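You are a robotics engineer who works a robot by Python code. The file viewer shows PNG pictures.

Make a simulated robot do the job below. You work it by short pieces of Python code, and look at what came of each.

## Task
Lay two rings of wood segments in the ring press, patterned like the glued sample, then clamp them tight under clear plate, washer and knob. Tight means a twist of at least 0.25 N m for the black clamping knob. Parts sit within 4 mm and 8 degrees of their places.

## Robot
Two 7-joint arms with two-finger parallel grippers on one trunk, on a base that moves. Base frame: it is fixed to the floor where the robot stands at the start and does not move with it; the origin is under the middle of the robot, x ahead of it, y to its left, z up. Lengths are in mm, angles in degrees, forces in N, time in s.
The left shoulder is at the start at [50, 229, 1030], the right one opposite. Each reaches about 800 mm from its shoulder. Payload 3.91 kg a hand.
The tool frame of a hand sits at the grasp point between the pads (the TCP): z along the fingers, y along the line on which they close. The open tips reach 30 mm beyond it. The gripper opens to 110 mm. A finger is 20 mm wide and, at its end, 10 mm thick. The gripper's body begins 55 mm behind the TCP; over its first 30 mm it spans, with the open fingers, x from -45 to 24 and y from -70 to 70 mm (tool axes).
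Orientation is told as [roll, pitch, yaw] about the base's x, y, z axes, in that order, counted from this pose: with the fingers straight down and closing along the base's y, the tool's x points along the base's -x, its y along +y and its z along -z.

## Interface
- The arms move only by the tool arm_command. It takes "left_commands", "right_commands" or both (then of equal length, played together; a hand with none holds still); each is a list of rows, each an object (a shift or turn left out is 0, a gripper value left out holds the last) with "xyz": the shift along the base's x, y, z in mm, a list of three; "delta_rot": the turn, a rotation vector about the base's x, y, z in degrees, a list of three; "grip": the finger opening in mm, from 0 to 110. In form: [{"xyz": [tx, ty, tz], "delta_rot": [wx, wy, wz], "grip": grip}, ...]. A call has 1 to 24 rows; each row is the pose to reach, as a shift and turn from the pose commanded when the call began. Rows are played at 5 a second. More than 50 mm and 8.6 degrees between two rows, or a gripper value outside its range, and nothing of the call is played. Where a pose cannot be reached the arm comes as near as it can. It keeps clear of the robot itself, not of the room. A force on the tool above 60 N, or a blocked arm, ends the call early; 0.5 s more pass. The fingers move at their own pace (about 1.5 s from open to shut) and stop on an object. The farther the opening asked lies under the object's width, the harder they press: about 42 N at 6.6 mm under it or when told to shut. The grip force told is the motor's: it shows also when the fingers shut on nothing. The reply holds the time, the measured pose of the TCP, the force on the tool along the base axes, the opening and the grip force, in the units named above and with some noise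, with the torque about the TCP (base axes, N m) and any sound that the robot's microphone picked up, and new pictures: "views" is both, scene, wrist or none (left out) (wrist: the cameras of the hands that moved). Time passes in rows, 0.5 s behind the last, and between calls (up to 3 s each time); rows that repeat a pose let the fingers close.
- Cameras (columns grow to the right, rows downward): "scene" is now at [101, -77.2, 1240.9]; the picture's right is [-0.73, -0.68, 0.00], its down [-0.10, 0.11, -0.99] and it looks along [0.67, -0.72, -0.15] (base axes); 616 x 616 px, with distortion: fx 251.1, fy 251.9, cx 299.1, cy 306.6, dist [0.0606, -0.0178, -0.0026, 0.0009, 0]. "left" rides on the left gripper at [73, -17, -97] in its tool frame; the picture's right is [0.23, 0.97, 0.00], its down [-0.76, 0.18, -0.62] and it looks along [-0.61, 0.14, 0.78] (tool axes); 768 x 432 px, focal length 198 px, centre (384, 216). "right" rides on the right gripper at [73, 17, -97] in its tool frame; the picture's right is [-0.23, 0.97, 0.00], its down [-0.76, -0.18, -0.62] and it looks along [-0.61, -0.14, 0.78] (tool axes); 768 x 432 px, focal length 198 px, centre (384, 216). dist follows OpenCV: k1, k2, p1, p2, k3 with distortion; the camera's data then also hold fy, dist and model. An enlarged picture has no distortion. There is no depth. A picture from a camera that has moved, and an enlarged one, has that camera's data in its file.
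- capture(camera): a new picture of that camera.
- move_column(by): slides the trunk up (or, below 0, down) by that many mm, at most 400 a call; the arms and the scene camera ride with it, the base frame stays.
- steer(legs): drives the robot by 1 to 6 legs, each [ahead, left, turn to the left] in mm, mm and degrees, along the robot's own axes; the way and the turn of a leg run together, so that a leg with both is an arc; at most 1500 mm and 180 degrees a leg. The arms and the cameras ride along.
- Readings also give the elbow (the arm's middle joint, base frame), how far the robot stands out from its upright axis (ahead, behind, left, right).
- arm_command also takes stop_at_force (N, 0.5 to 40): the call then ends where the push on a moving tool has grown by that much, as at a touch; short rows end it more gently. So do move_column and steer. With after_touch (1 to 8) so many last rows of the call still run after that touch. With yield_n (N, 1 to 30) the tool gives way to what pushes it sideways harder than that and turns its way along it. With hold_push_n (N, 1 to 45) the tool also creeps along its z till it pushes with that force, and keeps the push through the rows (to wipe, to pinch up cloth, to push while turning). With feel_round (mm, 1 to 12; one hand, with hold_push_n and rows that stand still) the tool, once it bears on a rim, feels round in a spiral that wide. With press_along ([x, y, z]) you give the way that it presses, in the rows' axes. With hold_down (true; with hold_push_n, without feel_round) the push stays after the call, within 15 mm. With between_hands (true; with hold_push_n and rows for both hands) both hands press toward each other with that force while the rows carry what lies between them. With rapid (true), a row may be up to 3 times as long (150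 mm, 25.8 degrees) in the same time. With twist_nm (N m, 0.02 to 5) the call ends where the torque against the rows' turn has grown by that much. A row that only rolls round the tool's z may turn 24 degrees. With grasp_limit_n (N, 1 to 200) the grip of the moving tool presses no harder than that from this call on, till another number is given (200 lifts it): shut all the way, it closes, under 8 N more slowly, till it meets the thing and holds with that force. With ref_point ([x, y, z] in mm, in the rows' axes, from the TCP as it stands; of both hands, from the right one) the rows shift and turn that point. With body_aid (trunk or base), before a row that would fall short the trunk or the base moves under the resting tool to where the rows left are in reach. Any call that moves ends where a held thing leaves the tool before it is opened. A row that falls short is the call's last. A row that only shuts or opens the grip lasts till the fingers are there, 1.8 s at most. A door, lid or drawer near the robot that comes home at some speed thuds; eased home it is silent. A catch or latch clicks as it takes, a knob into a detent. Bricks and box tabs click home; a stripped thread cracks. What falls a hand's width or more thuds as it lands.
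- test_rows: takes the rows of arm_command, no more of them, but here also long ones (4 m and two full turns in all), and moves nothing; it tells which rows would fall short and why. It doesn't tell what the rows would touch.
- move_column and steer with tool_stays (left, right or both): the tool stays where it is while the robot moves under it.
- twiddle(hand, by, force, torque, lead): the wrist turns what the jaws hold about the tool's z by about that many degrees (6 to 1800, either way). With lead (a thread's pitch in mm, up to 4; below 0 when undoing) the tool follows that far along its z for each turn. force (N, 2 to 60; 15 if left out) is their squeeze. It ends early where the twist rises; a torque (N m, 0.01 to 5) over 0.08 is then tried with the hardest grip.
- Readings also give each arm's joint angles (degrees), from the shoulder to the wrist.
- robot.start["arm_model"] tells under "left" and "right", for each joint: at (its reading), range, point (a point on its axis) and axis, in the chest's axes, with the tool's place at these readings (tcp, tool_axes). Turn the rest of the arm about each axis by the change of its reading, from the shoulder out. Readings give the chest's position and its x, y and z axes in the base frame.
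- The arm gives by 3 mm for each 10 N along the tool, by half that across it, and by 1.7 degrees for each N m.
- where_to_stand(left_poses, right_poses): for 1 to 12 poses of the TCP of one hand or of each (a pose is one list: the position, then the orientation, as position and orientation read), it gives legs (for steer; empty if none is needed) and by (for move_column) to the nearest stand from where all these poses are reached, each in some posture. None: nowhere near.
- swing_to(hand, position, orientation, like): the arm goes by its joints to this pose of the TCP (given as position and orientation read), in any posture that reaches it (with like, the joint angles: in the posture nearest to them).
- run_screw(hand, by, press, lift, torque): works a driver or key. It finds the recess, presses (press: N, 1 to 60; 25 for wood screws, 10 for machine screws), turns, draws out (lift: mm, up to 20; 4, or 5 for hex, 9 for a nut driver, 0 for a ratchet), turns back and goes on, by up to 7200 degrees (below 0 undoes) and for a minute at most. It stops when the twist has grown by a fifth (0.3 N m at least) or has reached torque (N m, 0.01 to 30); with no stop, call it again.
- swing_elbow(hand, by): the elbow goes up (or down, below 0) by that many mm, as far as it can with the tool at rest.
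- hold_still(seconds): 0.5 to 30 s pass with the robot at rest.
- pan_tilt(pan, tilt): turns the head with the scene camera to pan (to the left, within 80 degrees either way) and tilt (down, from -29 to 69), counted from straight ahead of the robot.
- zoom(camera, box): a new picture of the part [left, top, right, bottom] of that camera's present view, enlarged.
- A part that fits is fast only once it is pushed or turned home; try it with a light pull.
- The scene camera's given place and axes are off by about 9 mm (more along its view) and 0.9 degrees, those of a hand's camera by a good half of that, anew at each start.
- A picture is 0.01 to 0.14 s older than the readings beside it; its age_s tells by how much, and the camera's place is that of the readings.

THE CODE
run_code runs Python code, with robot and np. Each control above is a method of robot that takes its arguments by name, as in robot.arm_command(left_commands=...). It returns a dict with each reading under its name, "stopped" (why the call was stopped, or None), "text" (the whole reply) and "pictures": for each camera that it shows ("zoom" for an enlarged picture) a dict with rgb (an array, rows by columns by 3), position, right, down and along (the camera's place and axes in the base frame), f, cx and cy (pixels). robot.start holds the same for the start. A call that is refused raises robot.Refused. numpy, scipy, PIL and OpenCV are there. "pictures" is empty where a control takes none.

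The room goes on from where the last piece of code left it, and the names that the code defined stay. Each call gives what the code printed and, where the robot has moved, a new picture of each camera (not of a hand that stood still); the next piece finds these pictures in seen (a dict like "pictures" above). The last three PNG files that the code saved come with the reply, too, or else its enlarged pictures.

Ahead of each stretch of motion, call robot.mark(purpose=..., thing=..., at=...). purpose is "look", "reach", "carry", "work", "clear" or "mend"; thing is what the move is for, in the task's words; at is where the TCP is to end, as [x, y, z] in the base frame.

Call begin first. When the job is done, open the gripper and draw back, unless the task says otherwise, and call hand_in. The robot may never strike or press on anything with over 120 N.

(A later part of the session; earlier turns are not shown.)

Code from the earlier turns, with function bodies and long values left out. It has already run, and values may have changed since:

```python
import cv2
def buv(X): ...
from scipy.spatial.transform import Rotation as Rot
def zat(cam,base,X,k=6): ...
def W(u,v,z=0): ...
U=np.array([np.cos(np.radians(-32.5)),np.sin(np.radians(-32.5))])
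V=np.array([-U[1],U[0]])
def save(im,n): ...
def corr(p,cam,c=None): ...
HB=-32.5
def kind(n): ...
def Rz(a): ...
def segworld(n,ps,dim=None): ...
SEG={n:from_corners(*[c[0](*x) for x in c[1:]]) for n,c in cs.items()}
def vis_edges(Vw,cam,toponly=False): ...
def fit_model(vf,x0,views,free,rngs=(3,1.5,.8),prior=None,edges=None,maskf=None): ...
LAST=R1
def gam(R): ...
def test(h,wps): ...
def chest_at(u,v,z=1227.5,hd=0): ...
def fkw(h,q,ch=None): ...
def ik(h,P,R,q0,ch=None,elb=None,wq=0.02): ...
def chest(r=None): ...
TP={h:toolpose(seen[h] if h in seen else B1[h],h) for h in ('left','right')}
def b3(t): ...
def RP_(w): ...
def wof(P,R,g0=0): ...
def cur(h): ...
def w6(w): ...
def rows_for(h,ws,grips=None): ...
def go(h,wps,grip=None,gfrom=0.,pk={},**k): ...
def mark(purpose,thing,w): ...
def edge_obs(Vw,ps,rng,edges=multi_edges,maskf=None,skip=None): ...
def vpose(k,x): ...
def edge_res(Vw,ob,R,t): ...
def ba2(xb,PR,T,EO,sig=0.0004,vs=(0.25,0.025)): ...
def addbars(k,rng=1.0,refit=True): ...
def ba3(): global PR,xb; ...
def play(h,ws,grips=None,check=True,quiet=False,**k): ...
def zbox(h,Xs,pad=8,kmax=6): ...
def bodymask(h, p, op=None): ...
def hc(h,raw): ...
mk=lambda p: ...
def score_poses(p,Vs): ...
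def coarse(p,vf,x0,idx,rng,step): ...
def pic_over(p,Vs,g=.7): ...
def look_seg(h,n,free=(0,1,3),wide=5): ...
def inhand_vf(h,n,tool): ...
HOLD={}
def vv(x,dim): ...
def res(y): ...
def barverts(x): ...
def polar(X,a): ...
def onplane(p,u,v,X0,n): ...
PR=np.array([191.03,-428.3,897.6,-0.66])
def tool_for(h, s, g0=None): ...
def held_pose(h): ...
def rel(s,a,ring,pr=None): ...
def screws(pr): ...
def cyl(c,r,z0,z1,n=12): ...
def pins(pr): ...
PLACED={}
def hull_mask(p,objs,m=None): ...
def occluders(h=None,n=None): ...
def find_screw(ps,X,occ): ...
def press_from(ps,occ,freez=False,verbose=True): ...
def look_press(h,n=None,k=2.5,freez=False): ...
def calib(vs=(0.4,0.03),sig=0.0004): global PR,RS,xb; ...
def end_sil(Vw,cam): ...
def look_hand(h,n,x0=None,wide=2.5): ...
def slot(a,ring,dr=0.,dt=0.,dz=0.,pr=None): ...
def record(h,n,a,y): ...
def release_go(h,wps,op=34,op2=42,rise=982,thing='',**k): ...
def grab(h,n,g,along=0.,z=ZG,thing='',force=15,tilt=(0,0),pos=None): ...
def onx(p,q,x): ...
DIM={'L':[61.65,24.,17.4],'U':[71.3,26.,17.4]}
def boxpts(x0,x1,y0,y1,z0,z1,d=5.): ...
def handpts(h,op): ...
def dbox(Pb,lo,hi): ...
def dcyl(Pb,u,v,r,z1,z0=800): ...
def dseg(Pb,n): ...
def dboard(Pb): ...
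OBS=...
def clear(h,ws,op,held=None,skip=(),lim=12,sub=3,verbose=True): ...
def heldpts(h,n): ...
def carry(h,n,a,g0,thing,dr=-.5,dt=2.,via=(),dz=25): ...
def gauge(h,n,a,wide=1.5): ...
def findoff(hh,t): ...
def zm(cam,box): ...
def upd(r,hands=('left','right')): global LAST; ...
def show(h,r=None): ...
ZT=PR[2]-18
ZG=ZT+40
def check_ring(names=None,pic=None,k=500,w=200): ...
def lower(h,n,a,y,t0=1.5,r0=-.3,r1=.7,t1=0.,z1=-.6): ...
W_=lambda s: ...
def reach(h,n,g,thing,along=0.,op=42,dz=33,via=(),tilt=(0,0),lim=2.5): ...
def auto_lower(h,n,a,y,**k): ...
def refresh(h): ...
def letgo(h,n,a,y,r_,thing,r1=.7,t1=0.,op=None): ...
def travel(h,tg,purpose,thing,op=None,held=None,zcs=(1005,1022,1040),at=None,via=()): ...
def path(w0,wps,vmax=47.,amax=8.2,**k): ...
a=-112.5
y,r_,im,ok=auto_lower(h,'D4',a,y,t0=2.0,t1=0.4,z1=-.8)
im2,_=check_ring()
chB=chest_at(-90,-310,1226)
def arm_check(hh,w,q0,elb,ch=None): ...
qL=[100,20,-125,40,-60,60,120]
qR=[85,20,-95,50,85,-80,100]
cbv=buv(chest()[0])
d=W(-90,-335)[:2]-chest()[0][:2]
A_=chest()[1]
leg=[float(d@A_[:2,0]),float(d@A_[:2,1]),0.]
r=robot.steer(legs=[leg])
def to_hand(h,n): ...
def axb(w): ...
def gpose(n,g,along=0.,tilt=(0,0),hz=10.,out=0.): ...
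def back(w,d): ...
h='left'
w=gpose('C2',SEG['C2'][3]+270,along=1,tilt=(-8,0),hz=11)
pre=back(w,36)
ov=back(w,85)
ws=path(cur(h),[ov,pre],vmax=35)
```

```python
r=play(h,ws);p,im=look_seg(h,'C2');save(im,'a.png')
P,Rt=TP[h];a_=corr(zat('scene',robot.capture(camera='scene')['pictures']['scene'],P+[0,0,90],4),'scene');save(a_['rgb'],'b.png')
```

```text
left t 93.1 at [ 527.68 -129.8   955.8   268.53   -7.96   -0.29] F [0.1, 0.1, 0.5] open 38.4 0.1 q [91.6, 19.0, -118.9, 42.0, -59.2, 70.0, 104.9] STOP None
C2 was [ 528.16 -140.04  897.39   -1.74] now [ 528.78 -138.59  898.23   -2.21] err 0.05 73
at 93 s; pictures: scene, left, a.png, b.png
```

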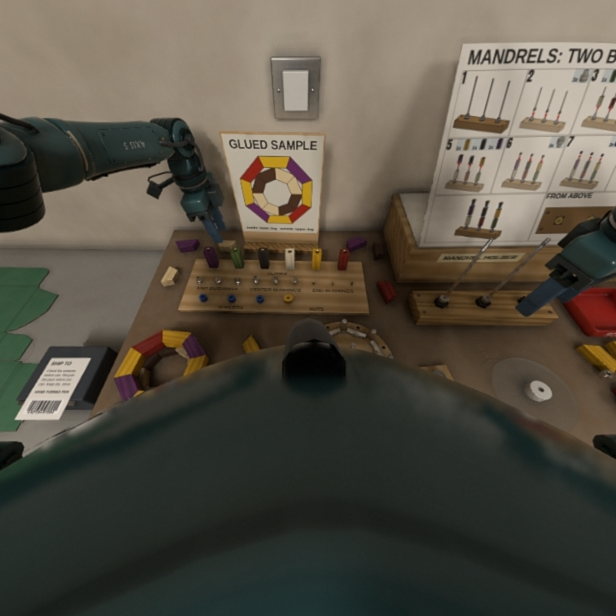

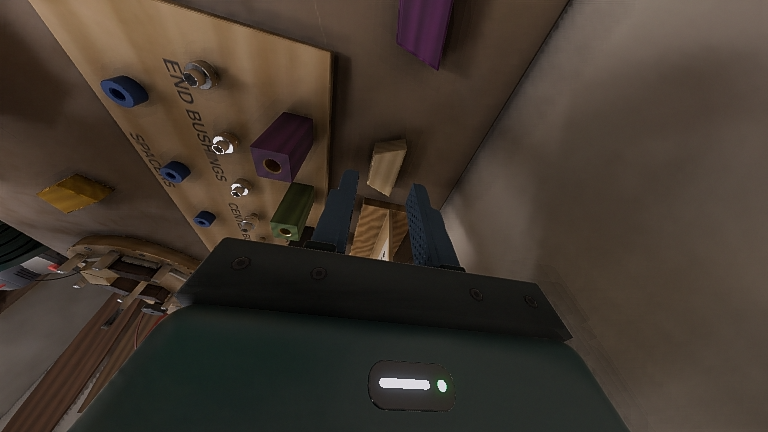

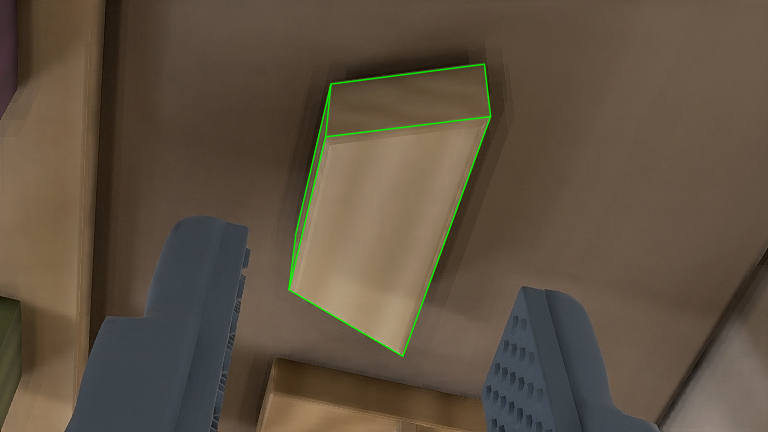

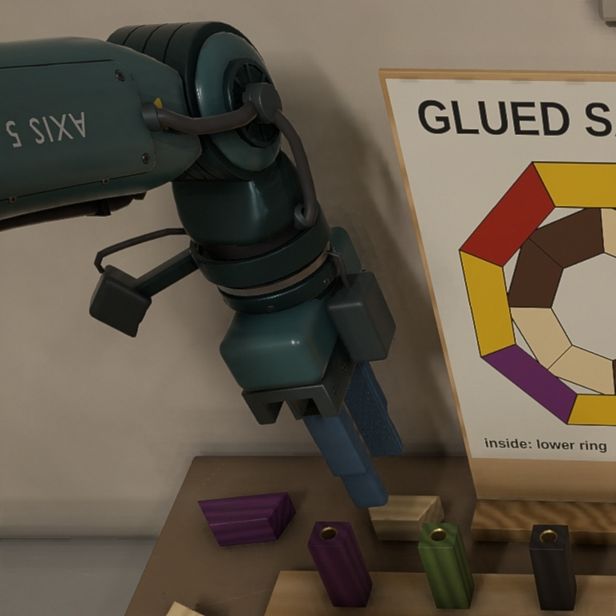

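```python
w=gpose('C2',SEG['C2'][3]+270,along=1,tilt=(-8,0),hz=11)
r=grab(h,'C2',None,thing='cream wood segment',pos=w);assert 22<r[h+'_opening']<25
x0=to_hand(h,'C2');print(x0);p,im1=look_hand(h,'C2',x0)
def carry2(h,n,a,g0,thing,wps,dr=-.5,dt=2.,dz=25,zc=None):
    c=cur(h);ring=kind(n);tg=tool_for(h,slot(a,ring,dr,dt,dz),g0);ov=tg.copy();ov[2]=zc or tg[2]+25
    ws=path(c,wps+[ov,tg]);cl=clear(h,ws[ws[:,2]>c[2]+12],26,heldpts(h,n),skip=[n]);print(len(ws))
    assert min([99]+[v for k,v in cl.items()])>2.5 and cl.get('rod',99)>9
    mark('carry',thing,tool_for(h,slot(a,ring),g0));return play(h,ws)
a=-67.5;c=cur(h);up=back(c,88)
r=carry2(h,'C2',a,202.5,'cream wood segment',[up,np.r_[420,-170,1010,255,-8,0]],zc=1005)
y,r_,im=gauge(h,'C2',a);save(np.hstack([im1,im]),'a.png')
```

```text
left t 95.6 at [ 528.66 -133.57  920.1   267.7    -7.95    0.35] F [-0.4, -0.5, -0.2] open 23.1 11.9 q [86.5, 15.5, -118.2, 34.7, -59.0, 69.3, 101.0] STOP None
[-1.94  0.33 22.35 89.91  0.    7.96]
C2 in hand was [-1.94  0.   22.35 90.  ] now [-1.94  0.   22.29 90.  ] err 0.04 14
clearance {'pins': 5.6, 'card': 6.7, 'D4': 5.3}
15
left t 99.1 at [ 217.89 -469.69  963.4   201.85   -3.01    7.41] F [-0.5, -0.9, 0.6] open 23.1 12.1 q [100.5, -10.1, -113.0, 89.7, -70.5, 62.2, 113.4] STOP None
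C2 in hand was [-1.94  0.   22.29 90.  ] now [-1.74  0.   22.17 90.  ] err 0.1 17
press [ 190.9  -427.15  897.03   -0.66] d [ 0.93  0.31 -0.5   0.02] screws [0, 1, 2, 6, 7] rms 0.07
rel (out,along,up,yaw) [-0.11  4.42 25.96  0.  ]
at 99 s; pictures: scene, left, a.png
```

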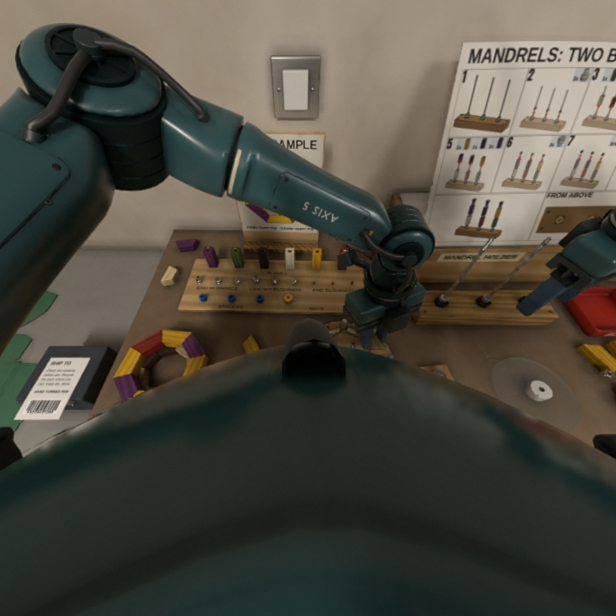

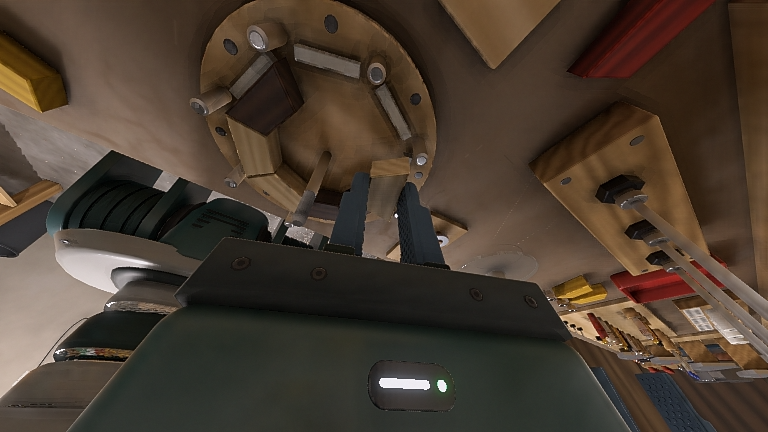

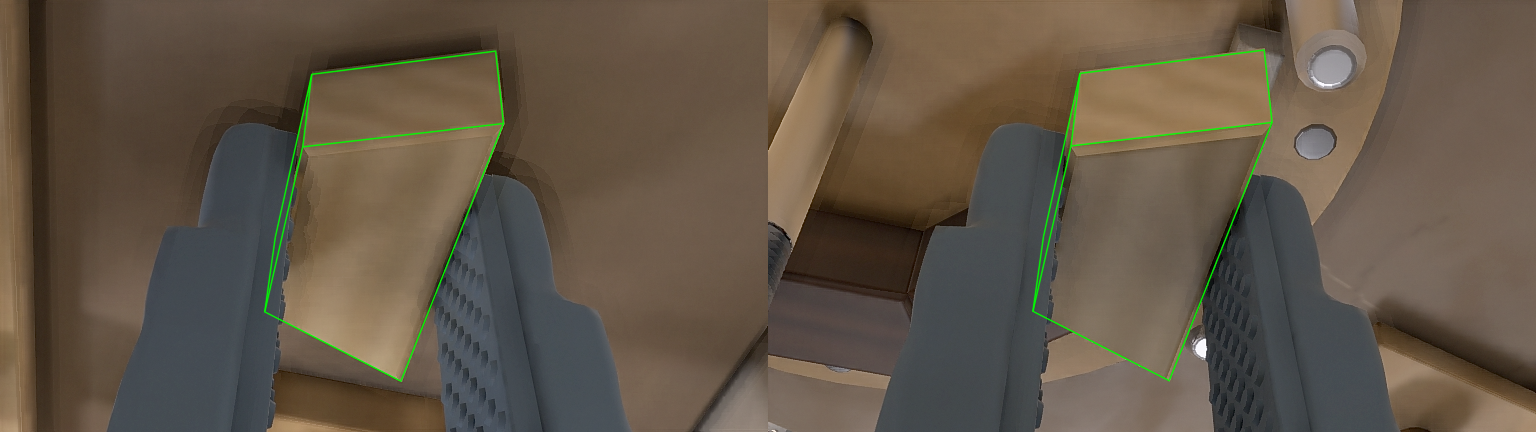

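```python
y,r_,im,ok=auto_lower(h,'C2',a,y,t0=2.0,t1=0.2,z1=-.8);save(im,'a.png');print(ok)
if ok:
    letgo(h,'C2',a,y,r_,'cream wood segment',t1=0.2)
    def reach(h,n,g,thing,along=0.,op=42,dz=34,via=(),tilt=(0,0),lim=4,hz=10.,out=0.,w=None):
        c=cur(h);w=gpose(n,g,along,tilt,hz,out) if w is None else w;tg=back(w,dz)
        for zc in (max(c[2]+45,tg[2]+25),1005,1022,1040):
            up=c.copy();up[2]=max(zc,c[2]+30);ov=back(tg,max(zc-tg[2],10));mids=[np.r_[v[:2],zc,v[2:],np.zeros(5-len(v))] for v in via]
            ws=path(c,[up]+mids+[ov,tg]);cl=clear(h,ws[1:],op,verbose=False)
            cl={k:v for k,v in cl.items() if k not in PLACED and k!='pins'}
            if cl.get('rod',99)>=10 and min([99]+list(cl.values()))>lim: break
        else: raise Exception(cl)
        print('reach at',zc,cl,len(ws),'| at grip',clear(h,np.array([tg,w]),op,skip=[n],verbose=False));mark('reach',thing,w)
        m=len(ws);return play(h,ws,[op if i>=min(3,m-1) else None for i in range(m)])
    r=reach(h,'C1',SEG['C1'][3]+90,'cream wood segment',op=40)
    p,im=look_seg(h,'C1');save(im,'b.png')
```

```text
left t 100.7 at [ 212.28 -472.43  938.3   201.8    -2.95    7.46] F [-0.1, -1.4, 3.2] open 23.1 12.5 q [97.8, -11.8, -115.5, 88.6, -72.6, 59.8, 114.2] STOP None
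C2 in hand was [-1.74  0.   22.17 90.  ] now [-1.79  0.   22.08 90.  ] err 0.05 15
press [ 189.97 -427.17  897.97   -0.7 ] d [ 0.    0.29  0.44 -0.03] screws [1, 7] rms 0.0
rel (out,along,up,yaw) [ 0.64 -0.94  0.02 -0.01]
True
left t 101.8 at [ 213.15 -472.11  939.    201.84   -3.1     7.35] F [-0.3, 0.4, -0.5] open 33.4 0.2 q [97.9, -11.5, -115.5, 88.8, -72.6, 59.8, 114.2] STOP None
reach at 1040 {} 16 | at grip {}
left t 105.4 at [417.69 -23.21 952.   172.3    0.15   0.04] F [0.7, -1.0, 0.9] open 40.5 0.1 q [99.2, 47.8, -119.7, 83.0, -80.7, 68.4, 24.0] STOP None
C1 was [418.23 -24.15 897.27  82.29] now [420.1  -22.56 898.23  82.85] err 0.07 76
at 105 s; pictures: scene, left, a.png, b.png
```

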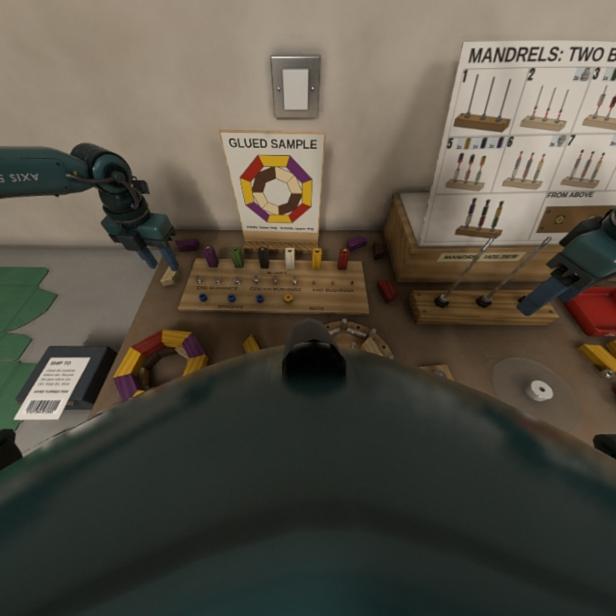

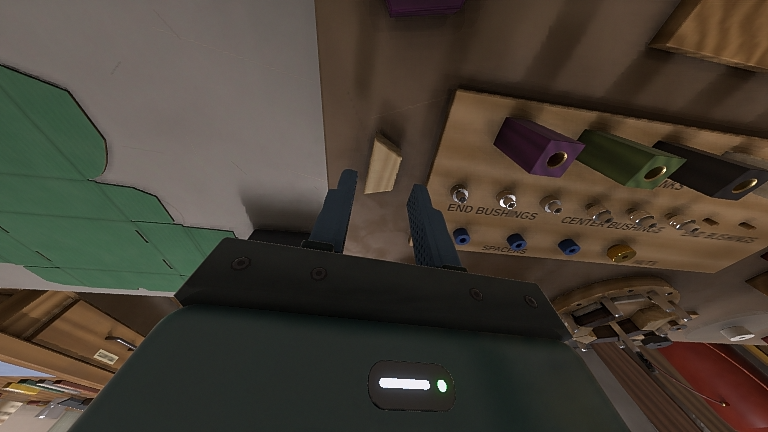

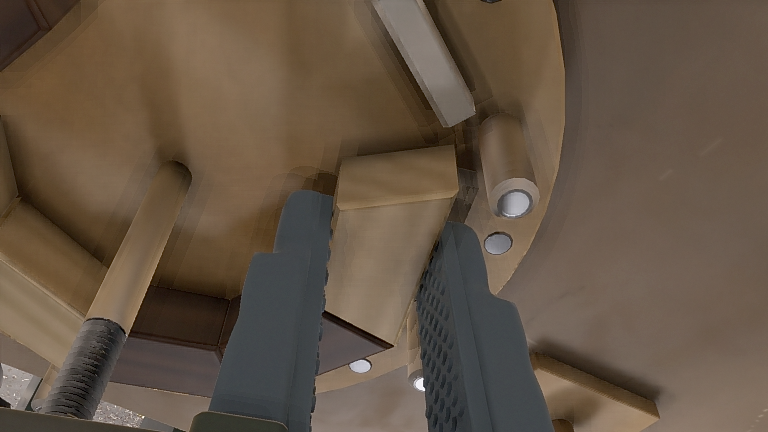

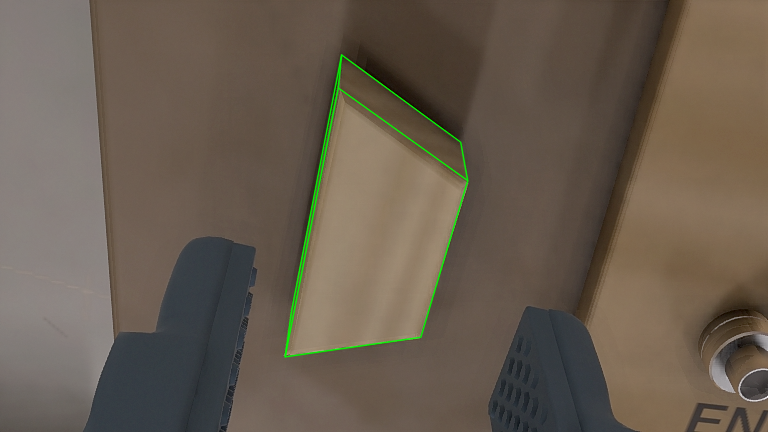

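```python
r=grab(h,'C1',SEG['C1'][3]+90,thing='cream wood segment');assert 22<r[h+'_opening']<25
p,im1=look_hand(h,'C1',to_hand(h,'C1'))
a=-22.5;r=carry(h,'C1',a,67.5,'cream wood segment');y,r_,im=gauge(h,'C1',a);save(np.hstack([im1,im]),'a.png')
def ring_from_hand(h,y,n=None,names=None):
    Vs=np.vstack([segworld(k,SEG[k]) for k in (names or PLACED)]);p=hc(h,zbox(h,Vs,pad=4));out=[]
    base=[cyl(W(*y[:3]),4.5,y[2],977)]+([inhand_vf(h,n,TP[h])(HOLD[h])] if n else [])
    for k in (names or PLACED):
        a=PLACED[k];x0=SEG[k]+np.r_[y[:3]-PR[:3],0]
        m=hull_mask(p,base+([cyl(c,5.2,y[2],y[2]+26) for c in pins(y)] if kind(k)=='L' else []),p['mask'])
        if ((segworld(k,x0)-p['position'])@p['along']).min()<20: continue
        try: x,e,c=fit_model(lambda x:segworld(k,x),x0,[[p]],[0,1,3],rngs=(1.5,.8),prior=[1,1,1],maskf=lambda p:m,edges=lambda Vw,c:vis_edges(Vw,c,True))
        except Exception as ex: continue
        print(k,a,rel(x,a,kind(k),y),round(e,2),c);out.append(segworld(k,x))
    return pic_over(p,out),p
im,p=ring_from_hand(h,y,'C1');save(cv2.resize(im,None,fx=2,fy=2),'b.png')
```

```text
left t 108.0 at [420.1  -23.1  921.4  172.84  -0.31   0.05] F [0.1, -1.0, -0.2] open 23.3 12.0 q [94.8, 46.2, -119.6, 79.6, -81.1, 64.9, 23.2] STOP None
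C1 in hand was [ -0.06   0.    23.17 -90.  ] now [ -1.91   0.    20.85 -90.  ] err 0.01 17
carry at 984.0829994399887 {'pins': 5.6, 'C2': 5.3} 17
left t 111.9 at [ 236.44 -447.08  961.3    66.88   -0.28   -0.12] F [-0.6, 0.1, 0.0] open 23.3 12.2 q [94.9, -5.6, -108.1, 93.7, -86.1, 70.9, -15.4] STOP None
C1 in hand was [ -1.91   0.    20.85 -90.  ] now [ -1.92   0.    20.87 -90.  ] err 0.01 17
press [ 189.55 -428.72  897.2    -0.61] d [-0.41 -1.26 -0.33  0.06] screws [4, 5, 6, 7] rms 0.08
rel (out,along,up,yaw) [ 0.76  3.37 24.52 -0.01]
D2 67.5 [-0.08 -0.3  -0.25 -0.09] 0.01 8
C3 112.5 [1.27 0.97 0.   0.43] 0.05 23
C4 157.5 [ 0.59  0.15  0.   -0.82] 0.13 32
D1 -157.5 [ 0.71  0.14  0.   -0.56] 0.1 38
D4 -112.5 [ 1.61  0.77  0.   -0.26] 0.1 37
C2 -67.5 [ 0.4  -0.17  0.    0.21] 0.08 43
at 112 s; pictures: scene, left, a.png, b.png
```

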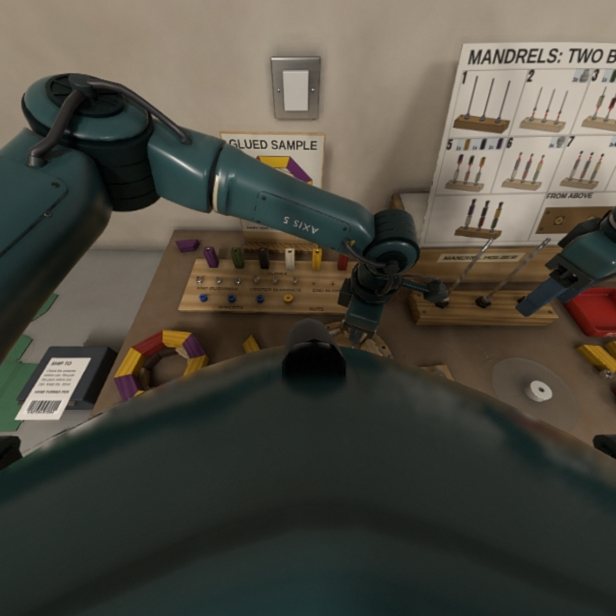

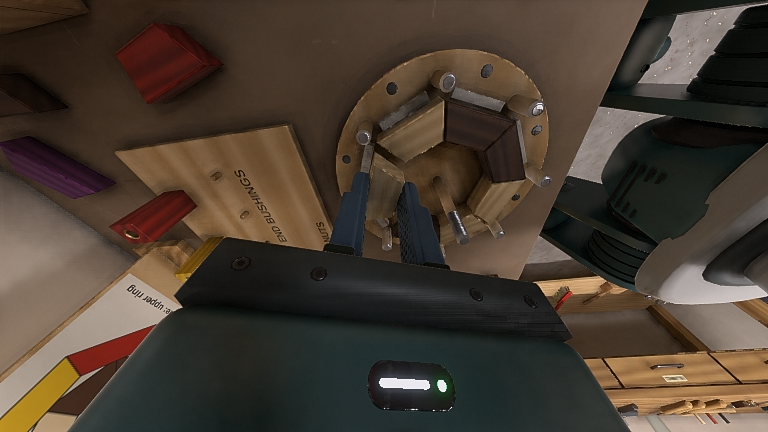

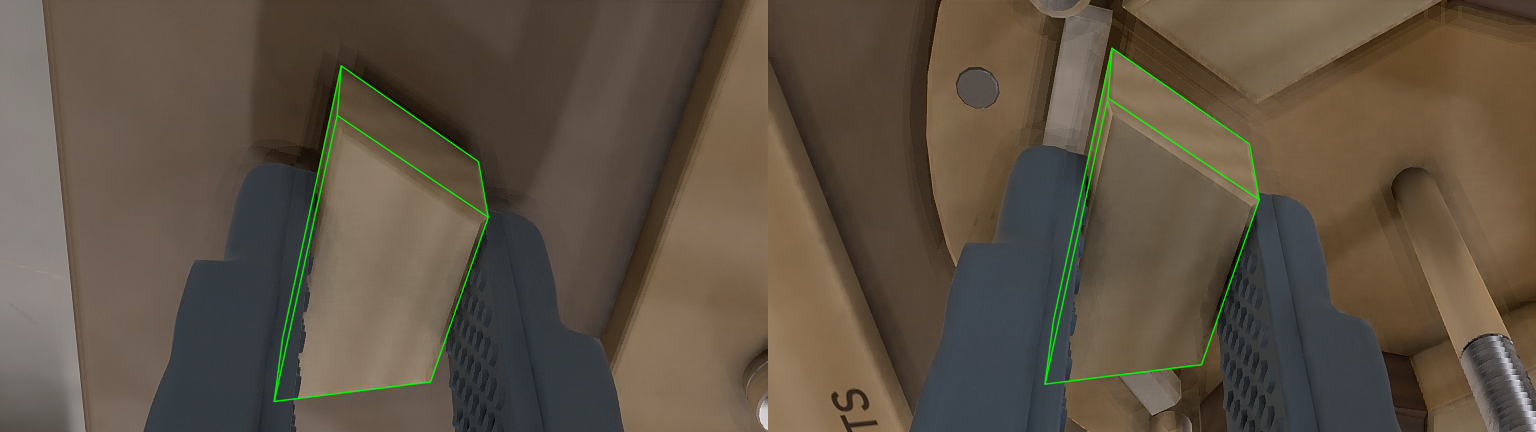

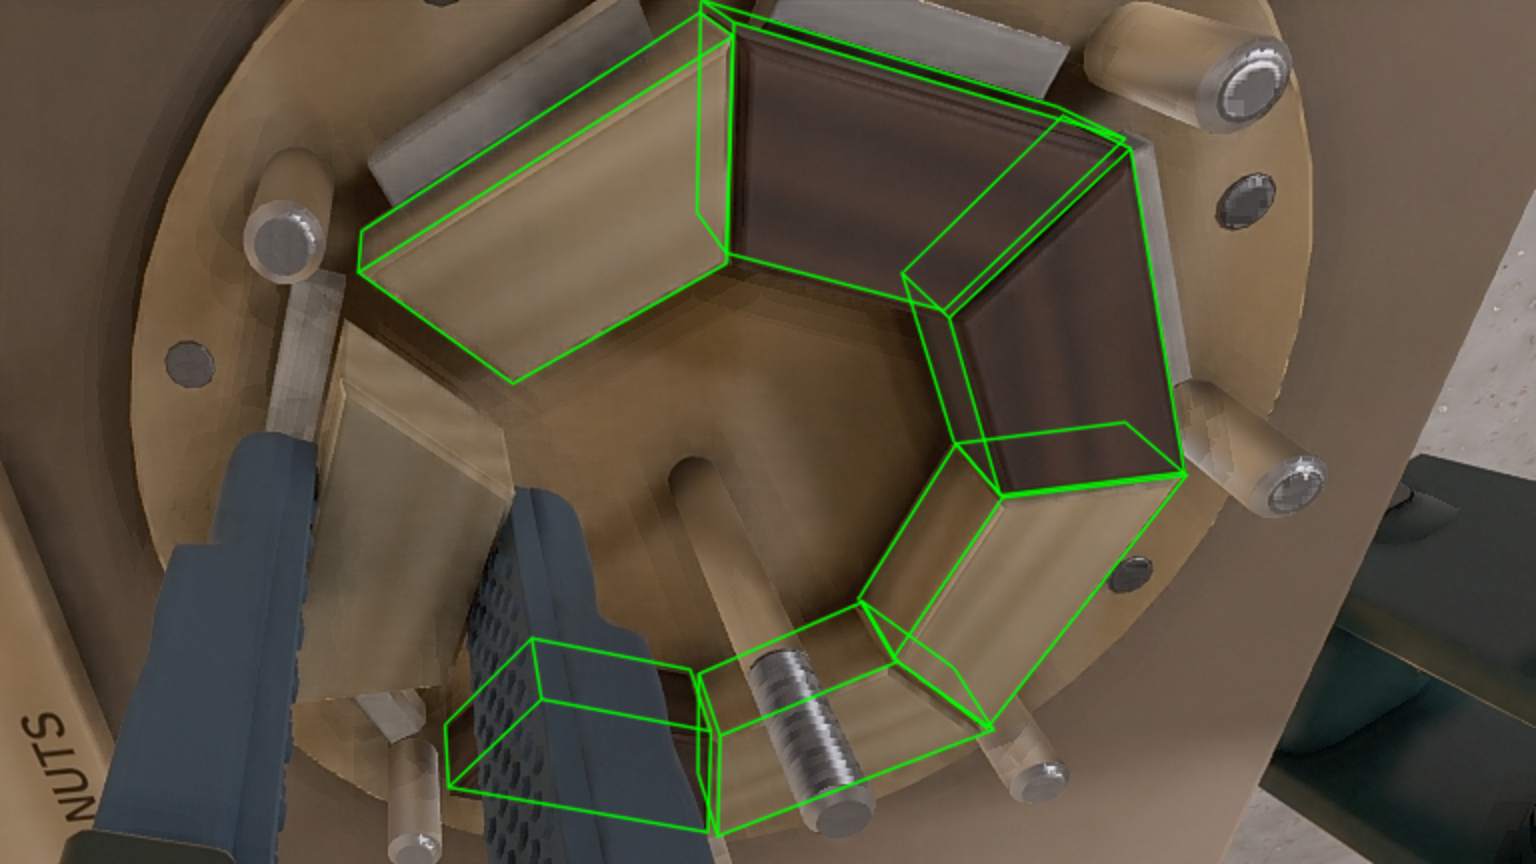

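```python
HOLD[h][[0,2]]+=[-.4,.7]
def settle_x(h,n,a,y):
    # the segment rests on its seat: its height is known, so only its place along the fingers is fitted
    x=HOLD[h].copy();x[2]+=rel(held_pose(h),a,kind(n),y)[2]
    p=hc(h,zbox(h,inhand_vf(h,n,TP[h])(x),pad=10));vf=inhand_vf(h,n,p['tool'])
    x,e,m=fit_model(vf,x,[[p]],[0],rngs=(2,1.2,.8),maskf=mk,prior=[3],edges=end_sil);HOLD[h]=x;r_=rel(held_pose(h),a,kind(n),y);print('seated',x[:3],r_);return r_
y,r_,im,ok=auto_lower(h,'C1',a,y,t0=2.0,t1=-0.1,z1=-.8);save(im,'a.png');print(ok)
if LAST[h+'_ft_force'][2]>1.5: r_=settle_x(h,'C1',a,y)
```

```text
left t 113.4 at [ 235.78 -451.06  938.1    66.78    0.26   -0.07] F [-0.7, 0.9, 3.8] open 23.3 12.5 q [92.5, -7.4, -110.3, 91.6, -88.0, 69.5, -15.1] STOP None
C1 in hand was [ -2.32   0.    21.57 -90.  ] now [ -2.57   0.    21.56 -90.  ] err 0.0 10
press [ 190.7  -428.53  897.88   -0.72] d [ 0.74 -1.07  0.34 -0.05] screws [5, 6, 7] rms 0.05
rel (out,along,up,yaw) [ 0.64 -0.27 -0.03 -0.  ]
True
seated [-2.54  0.   21.54] [ 0.64 -0.29 -0.   -0.  ]
at 113 s; pictures: scene, left, a.png
```

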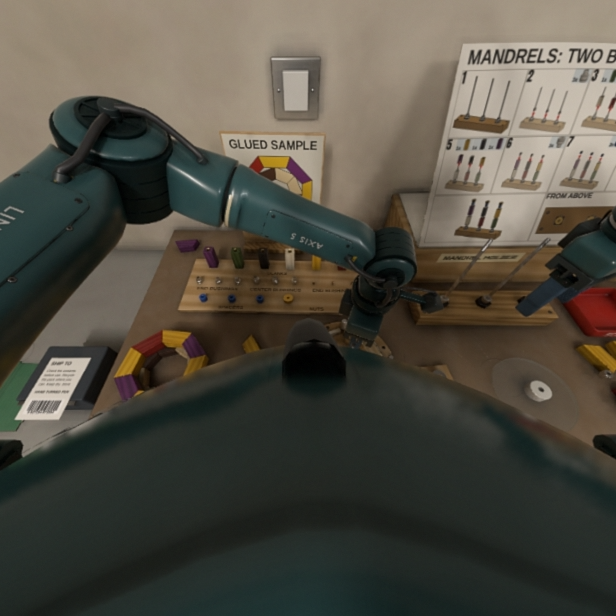

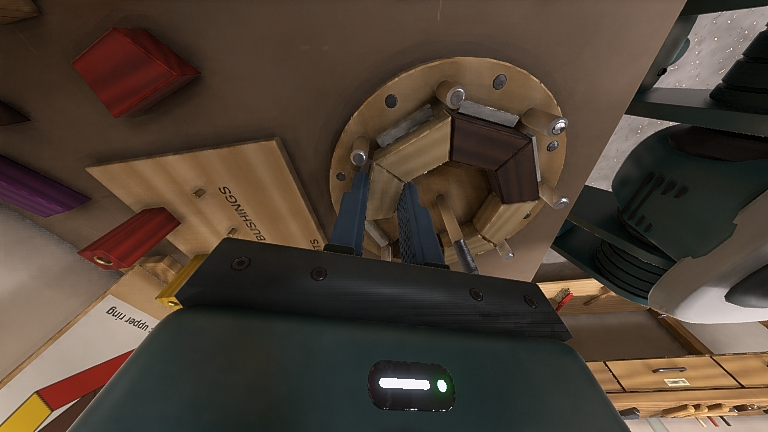

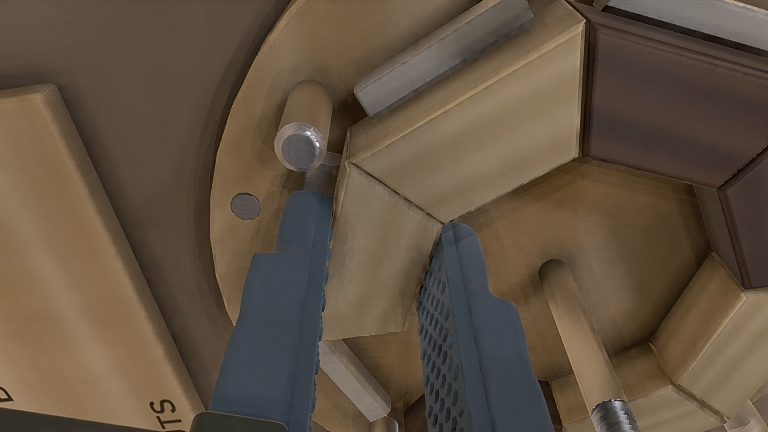

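```python
letgo(h,'C1',a,y,r_,'cream wood segment',t1=-0.2)
SEG['P1'][:2]+=[1,1]
r=reach(h,'P1',SEG['P1'][3]+90,'purple wood segment',op=40,via=[(440,-110,92)],hz=11)
p,im=look_seg(h,'P1');save(im,'b.png')
print(fit_model(lambda x:segworld('P1',x[:4],x[4:]),np.r_[SEG['P1'],DIM['U']],[[p]],[0,1,3,4,5,6],prior=[2,2,2,2,2,2],maskf=mk,rngs=(1,.6)))
```

```text
left t 114.3 at [ 234.24 -451.44  938.6    66.94    0.14   -0.04] F [0.2, 0.9, -0.6] open 33.3 0.0 q [92.6, -7.3, -110.2, 91.7, -88.0, 69.5, -15.1] STOP None
reach at 983.6000000000001 {'blanks': 7.6} 15 | at grip {}
left t 117.7 at [528.16 -32.28 957.1   98.44  -0.01   0.19] F [-1.2, 0.4, 0.6] open 40.3 0.0 q [87.6, 24.8, -108.0, 36.6, -75.8, 77.2, -71.2] STOP None
P1 was [528.86 -34.4  896.92   8.66] now [526.81 -33.54 898.23   8.4 ] err 0.08 76
(array([526.85, -33.54, 898.23,   8.54,  71.56,  26.27,  19.25]), 0.023215009293682254, 91)
at 118 s; pictures: scene, left, b.png
```

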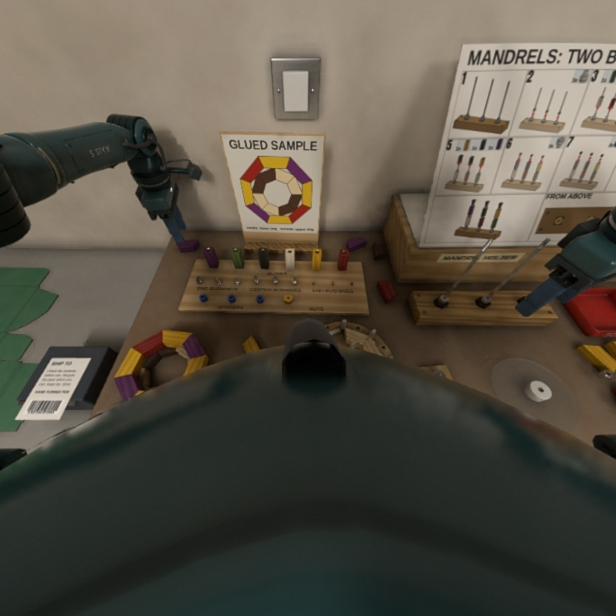

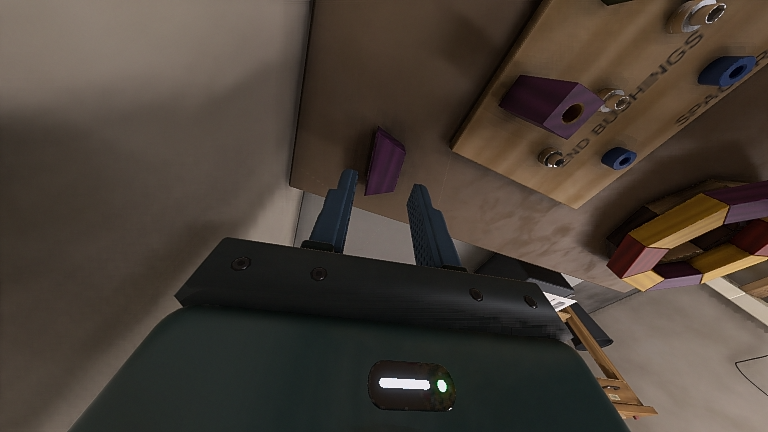

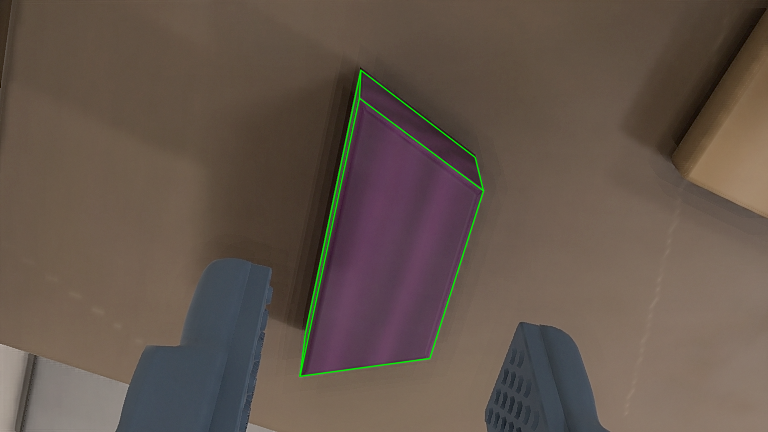

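```python
r=grab(h,'P1',SEG['P1'][3]+90,z=ZG+.3,thing='purple wood segment');assert 24<r[h+'_opening']<27.5
x0=to_hand(h,'P1');p,im1=look_hand(h,'P1',x0);save(im1,'a.png');HOLDZ={'P1':x0[2]}
SEGHELD=SEG.pop('P1');SEG['P1']=np.array([2000,2000,0,0.])
r=travel(h,[425,-100,1010,180],'carry','purple wood segment',held='P1',zcs=(1000,1010),via=[(480,-60,1008,125)])
# plan the end grip on the dark segment by the riser
h='right';refresh(h);print(cur(h),buv(chest()[0]))
SEG['D3'][:2]+=[0.5,1]
wD=gpose('D3',SEG['D3'][3]-180,tilt=(-12,0),hz=8,out=8);print(wD)
pre=back(wD,36);ov=back(wD,110)
ws=path(cur(h),[[300,-560,1060,-45,-4,0],np.r_[420,-510,1040,-85,-10,0],back(wD,85),pre],vmax=42);print(np.round(ws));clear(h,np.vstack([ws,wD]),64,skip=['D3'],lim=25)
print(robot.test_rows(right_commands=rows_for(h,np.vstack([ws,wD])))['text'])
```

```text
left t 120.5 at [528.49 -34.67 918.6   98.4    0.02  -0.25] F [-0.3, 0.2, -0.3] open 25.0 12.4 q [83.4, 23.1, -107.8, 33.5, -76.2, 73.5, -72.5] STOP None
P1 in hand was [ -1.37   0.    20.36 -90.  ] now [  0.53   0.    19.6  -90.  ] err 0.02 19
travel at 1000 {} 14
left t 123.8 at [ 426.18 -100.2  1007.3   180.21   -0.11   -0.07] F [0.2, 0.1, 0.1] open 25.0 12.3 q [105.1, 39.5, -118.3, 84.9, -76.2, 72.9, 40.4] STOP None
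[ 233.32 -713.35 1055.4    20.12   -0.     -0.17] [-101.01 -342.28 1225.7 ]
[ 503.7  -531.64  916.87  -93.18  -12.      0.  ]
[[ 236. -707. 1056.   17.   -0.   -0.]
 [ 244. -688. 1056.    9.   -1.   -0.]
 [ 253. -669. 1057.    1.   -1.   -0.]
 [ 261. -650. 1057.   -7.   -2.   -0.]
 [ 269. -631. 1058.  -15.   -2.   -0.]
 [ 278. -611. 1058.  -23.   -3.   -0.]
 [ 286. -592. 1059.  -31.   -3.   -0.]
 [ 294. -573. 1060.  -39.   -4.   -0.]
 [ 308. -557. 1059.  -48.   -4.   -0.]
 [ 332. -547. 1055.  -56.   -6.    0.]
 [ 356. -537. 1051.  -64.   -7.    0.]
 [ 380. -527. 1047.  -72.   -8.    0.]
 [ 404. -517. 1043.  -80.   -9.    0.]
 [ 438. -511. 1031.  -87.  -10.    0.]
 [ 476. -513. 1013.  -90.  -11.    0.]
 [ 503. -517.  985.  -93.  -12.    0.]
 [ 504. -522.  960.  -93.  -12.    0.]
 [ 504. -524.  952.  -93.  -12.    0.]]
clearance {'riser': 9.0, 'board': 20.9, 'card': 7.2, 'tray': 24.2, 'P2': 3.8}
every row is in reach
at 124 s; pictures: scene, left, a.png
```

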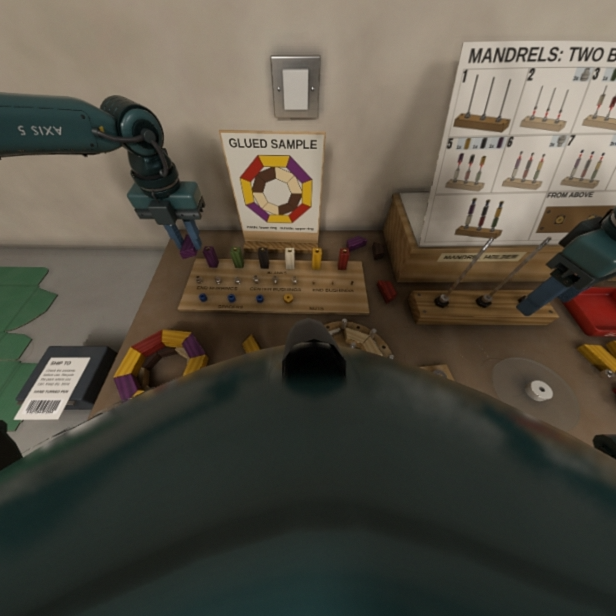

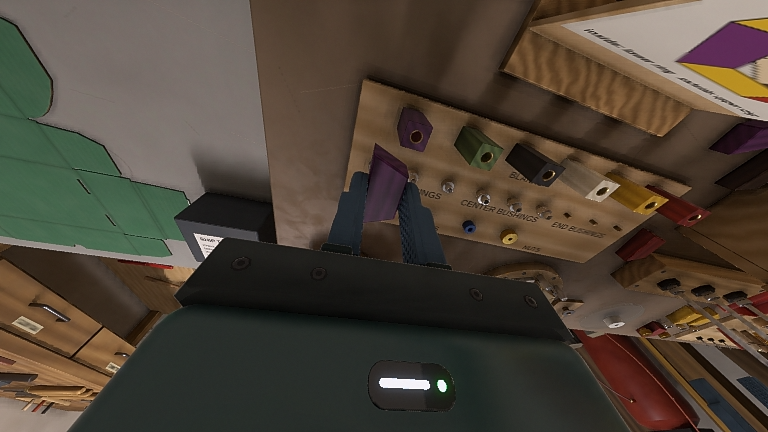

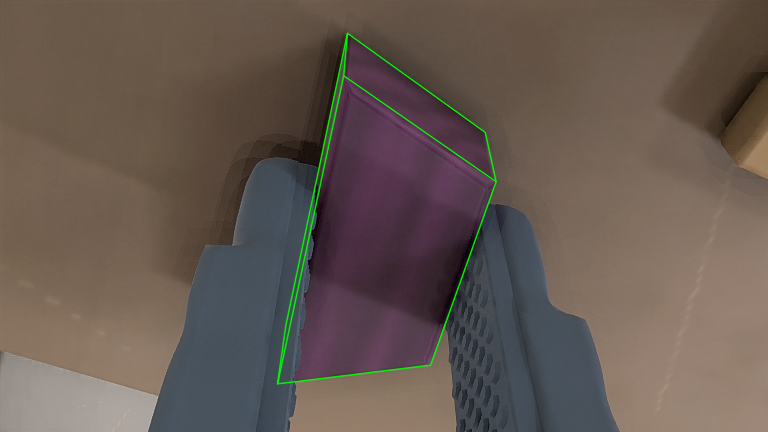

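```python
wD=gpose('D3',SEG['D3'][3]-180,tilt=(-12,0),hz=8,out=6.5);pre=back(wD,36)
ws=path(cur(h),[[300,-565,1060,-45,-4,0],np.r_[420,-525,1040,-85,-10,0],pre+[0,2,50,0,0,0],pre],vmax=42);clear(h,np.vstack([ws,wD]),62.4,skip=['D3'],lim=25)
mark('reach','dark wood segment',wD)
r=play(h,ws);p,im=look_seg(h,'D3');p2,im2=look_seg(h,'P2');save(np.hstack([im,im2]),'a.png')
P,Rt=TP[h];a_=corr(zat('scene',robot.capture(camera='scene')['pictures']['scene'],P+[0,0,90],3),'scene');save(a_['rgb'],'b.png')
```

```text
clearance {'riser': 8.1, 'board': 19.4, 'card': 15.5, 'P2': 4.9}
right t 127.8 at [ 502.49 -525.39  951.6   -93.39  -12.16   -0.15] F [-0.1, -0.4, -0.6] open 62.4 0.1 q [83.5, 17.0, -96.2, 52.1, 80.2, -86.8, 130.2] STOP None
D3 was [ 503.25 -545.87  897.9    86.82] now [ 502.54 -546.66  898.23   87.22] err 0.22 63
P2 was [ 533.71 -489.89  898.44 -152.12] now [ 534.19 -489.18  898.23 -152.61] err 0.07 82
at 128 s; pictures: scene, right, a.png, b.png
```

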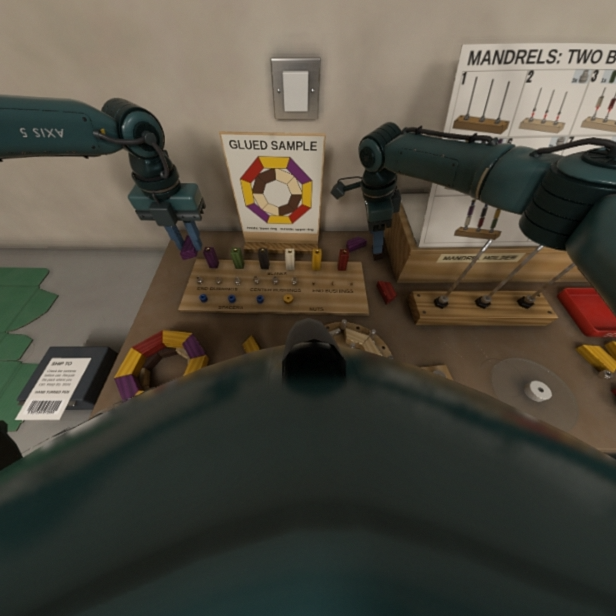

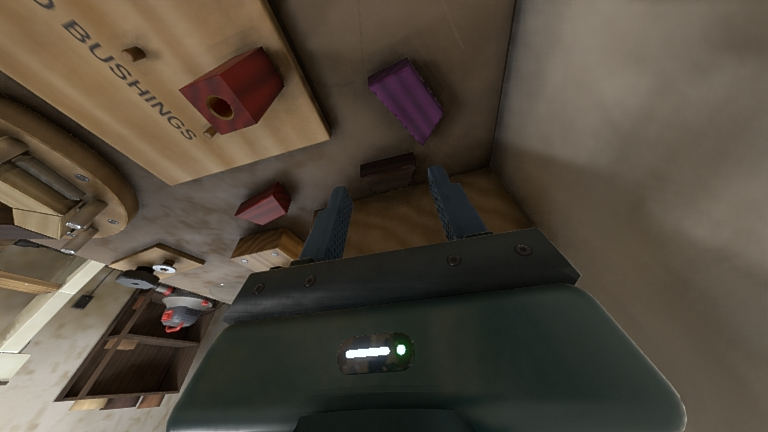

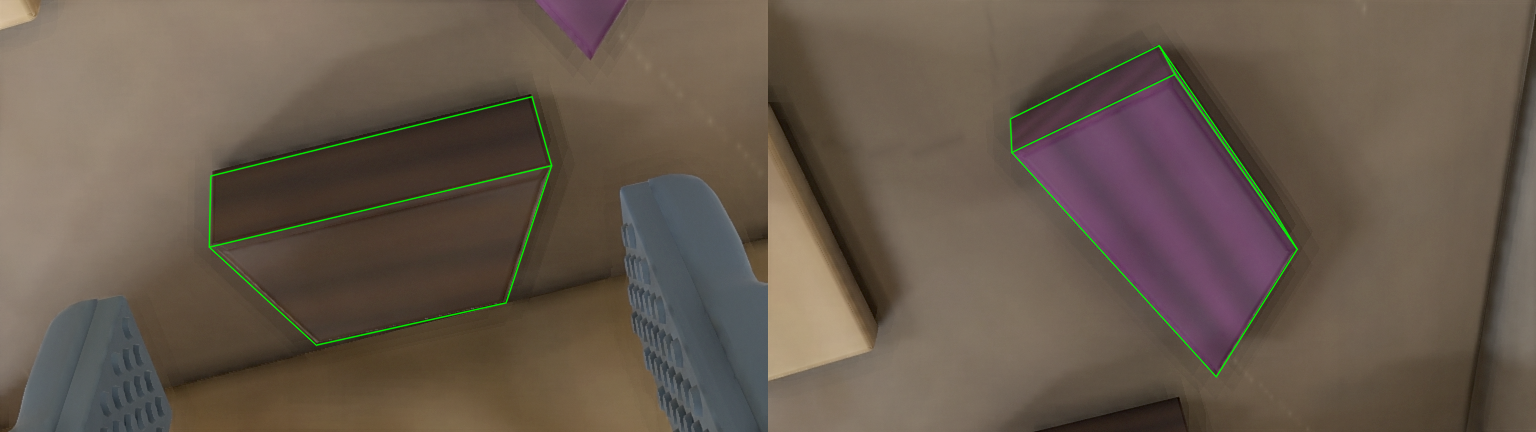

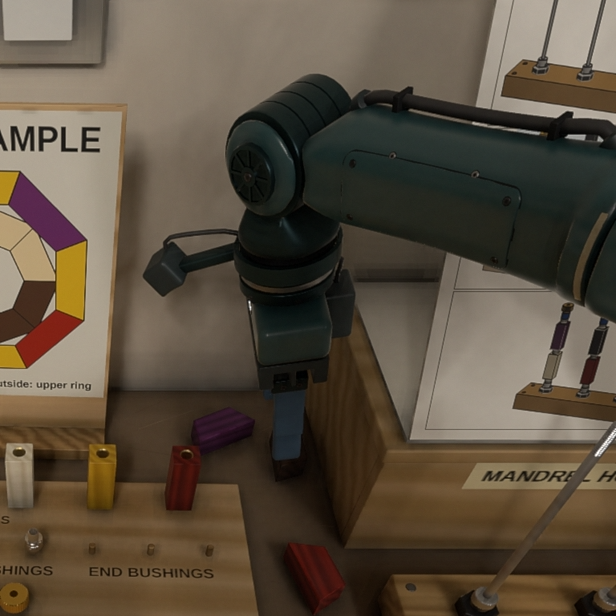

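```python
wD=gpose('D3',SEG['D3'][3]-180,tilt=(-12,0),hz=8,out=6.5)
qn=np.array(LAST['right_joint angles']);print(buv(np.array(LAST['right_elbow'])))
arm_check('right',cur(h),qn,None);arm_check('right',wD,qn,None);arm_check('right',wD,qn,LAST['right_elbow'][2]-30)
wP=gpose('P2',SEG['P2'][3]+90,tilt=(0,-4),hz=10.5);arm_check('right',wP,qn,None)
clear(h,np.array([cur(h),wD]),62.4,skip=['D3'],lim=25)
```

```text
[ 250.84 -640.54 1194.9 ]
right [ 502.49 -525.39  951.6   -93.39  -12.16   -0.15] err 0.0 q [ 83.  17. -96.  52.  80. -87. 130.] elbow [ 250. -640. 1191.] forearm {'board': 26, 'card': 52, 'mandrels': 50, 'wall': 49}
right [ 502.85 -533.93  916.87  -92.78  -12.      0.  ] err 0.0 q [ 80.  16. -97.  49.  79. -83. 128.] elbow [ 248. -637. 1174.] forearm {'board': 13, 'card': 61, 'mandrels': 30, 'wall': 48}
right [ 502.85 -533.93  916.87  -92.78  -12.      0.  ] err 0.0 q [ 78.  16. -93.  49.  75. -85. 127.] elbow [ 246. -638. 1166.] forearm {'board': 12, 'card': 61, 'mandrels': 24, 'wall': 48}
right [ 532.1  -489.18  919.96  -62.61    0.     -4.  ] err 0.0 q [ 79.  12. -92.  40.  84. -76.  92.] elbow [ 251. -614. 1168.] forearm {'board': 17, 'card': 52, 'mandrels': 37, 'wall': 32}
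clearance {'riser': 7.8, 'board': 19.0, 'card': 16.4, 'P2': 5.9}
at 128 s; pictures: none, as the robot has not moved
```

```python
r=grab(h,'D3',None,thing='dark wood segment',pos=wD,force=15)
x0=to_hand(h,'D3');print(x0)
P,Rt=TP[h];s=SEG['D3'];VD=(segworld('D3',s)-P)@Rt
p=hc(h,zbox(h,segworld('D3',s),pad=14));save(pic_over(p,[segworld('D3',s)]),'a.png')
```

```text
right t 130.1 at [ 502.95 -535.06  917.5   -92.79  -12.02    0.26] F [0.3, 0.2, -0.5] open 49.8 11.3 q [79.9, 16.3, -96.3, 48.5, 78.7, -83.7, 127.6] STOP None
[-7.34  0.03 21.26 -0.02  0.   12.01]
at 130 s; pictures: scene, right, a.png
```

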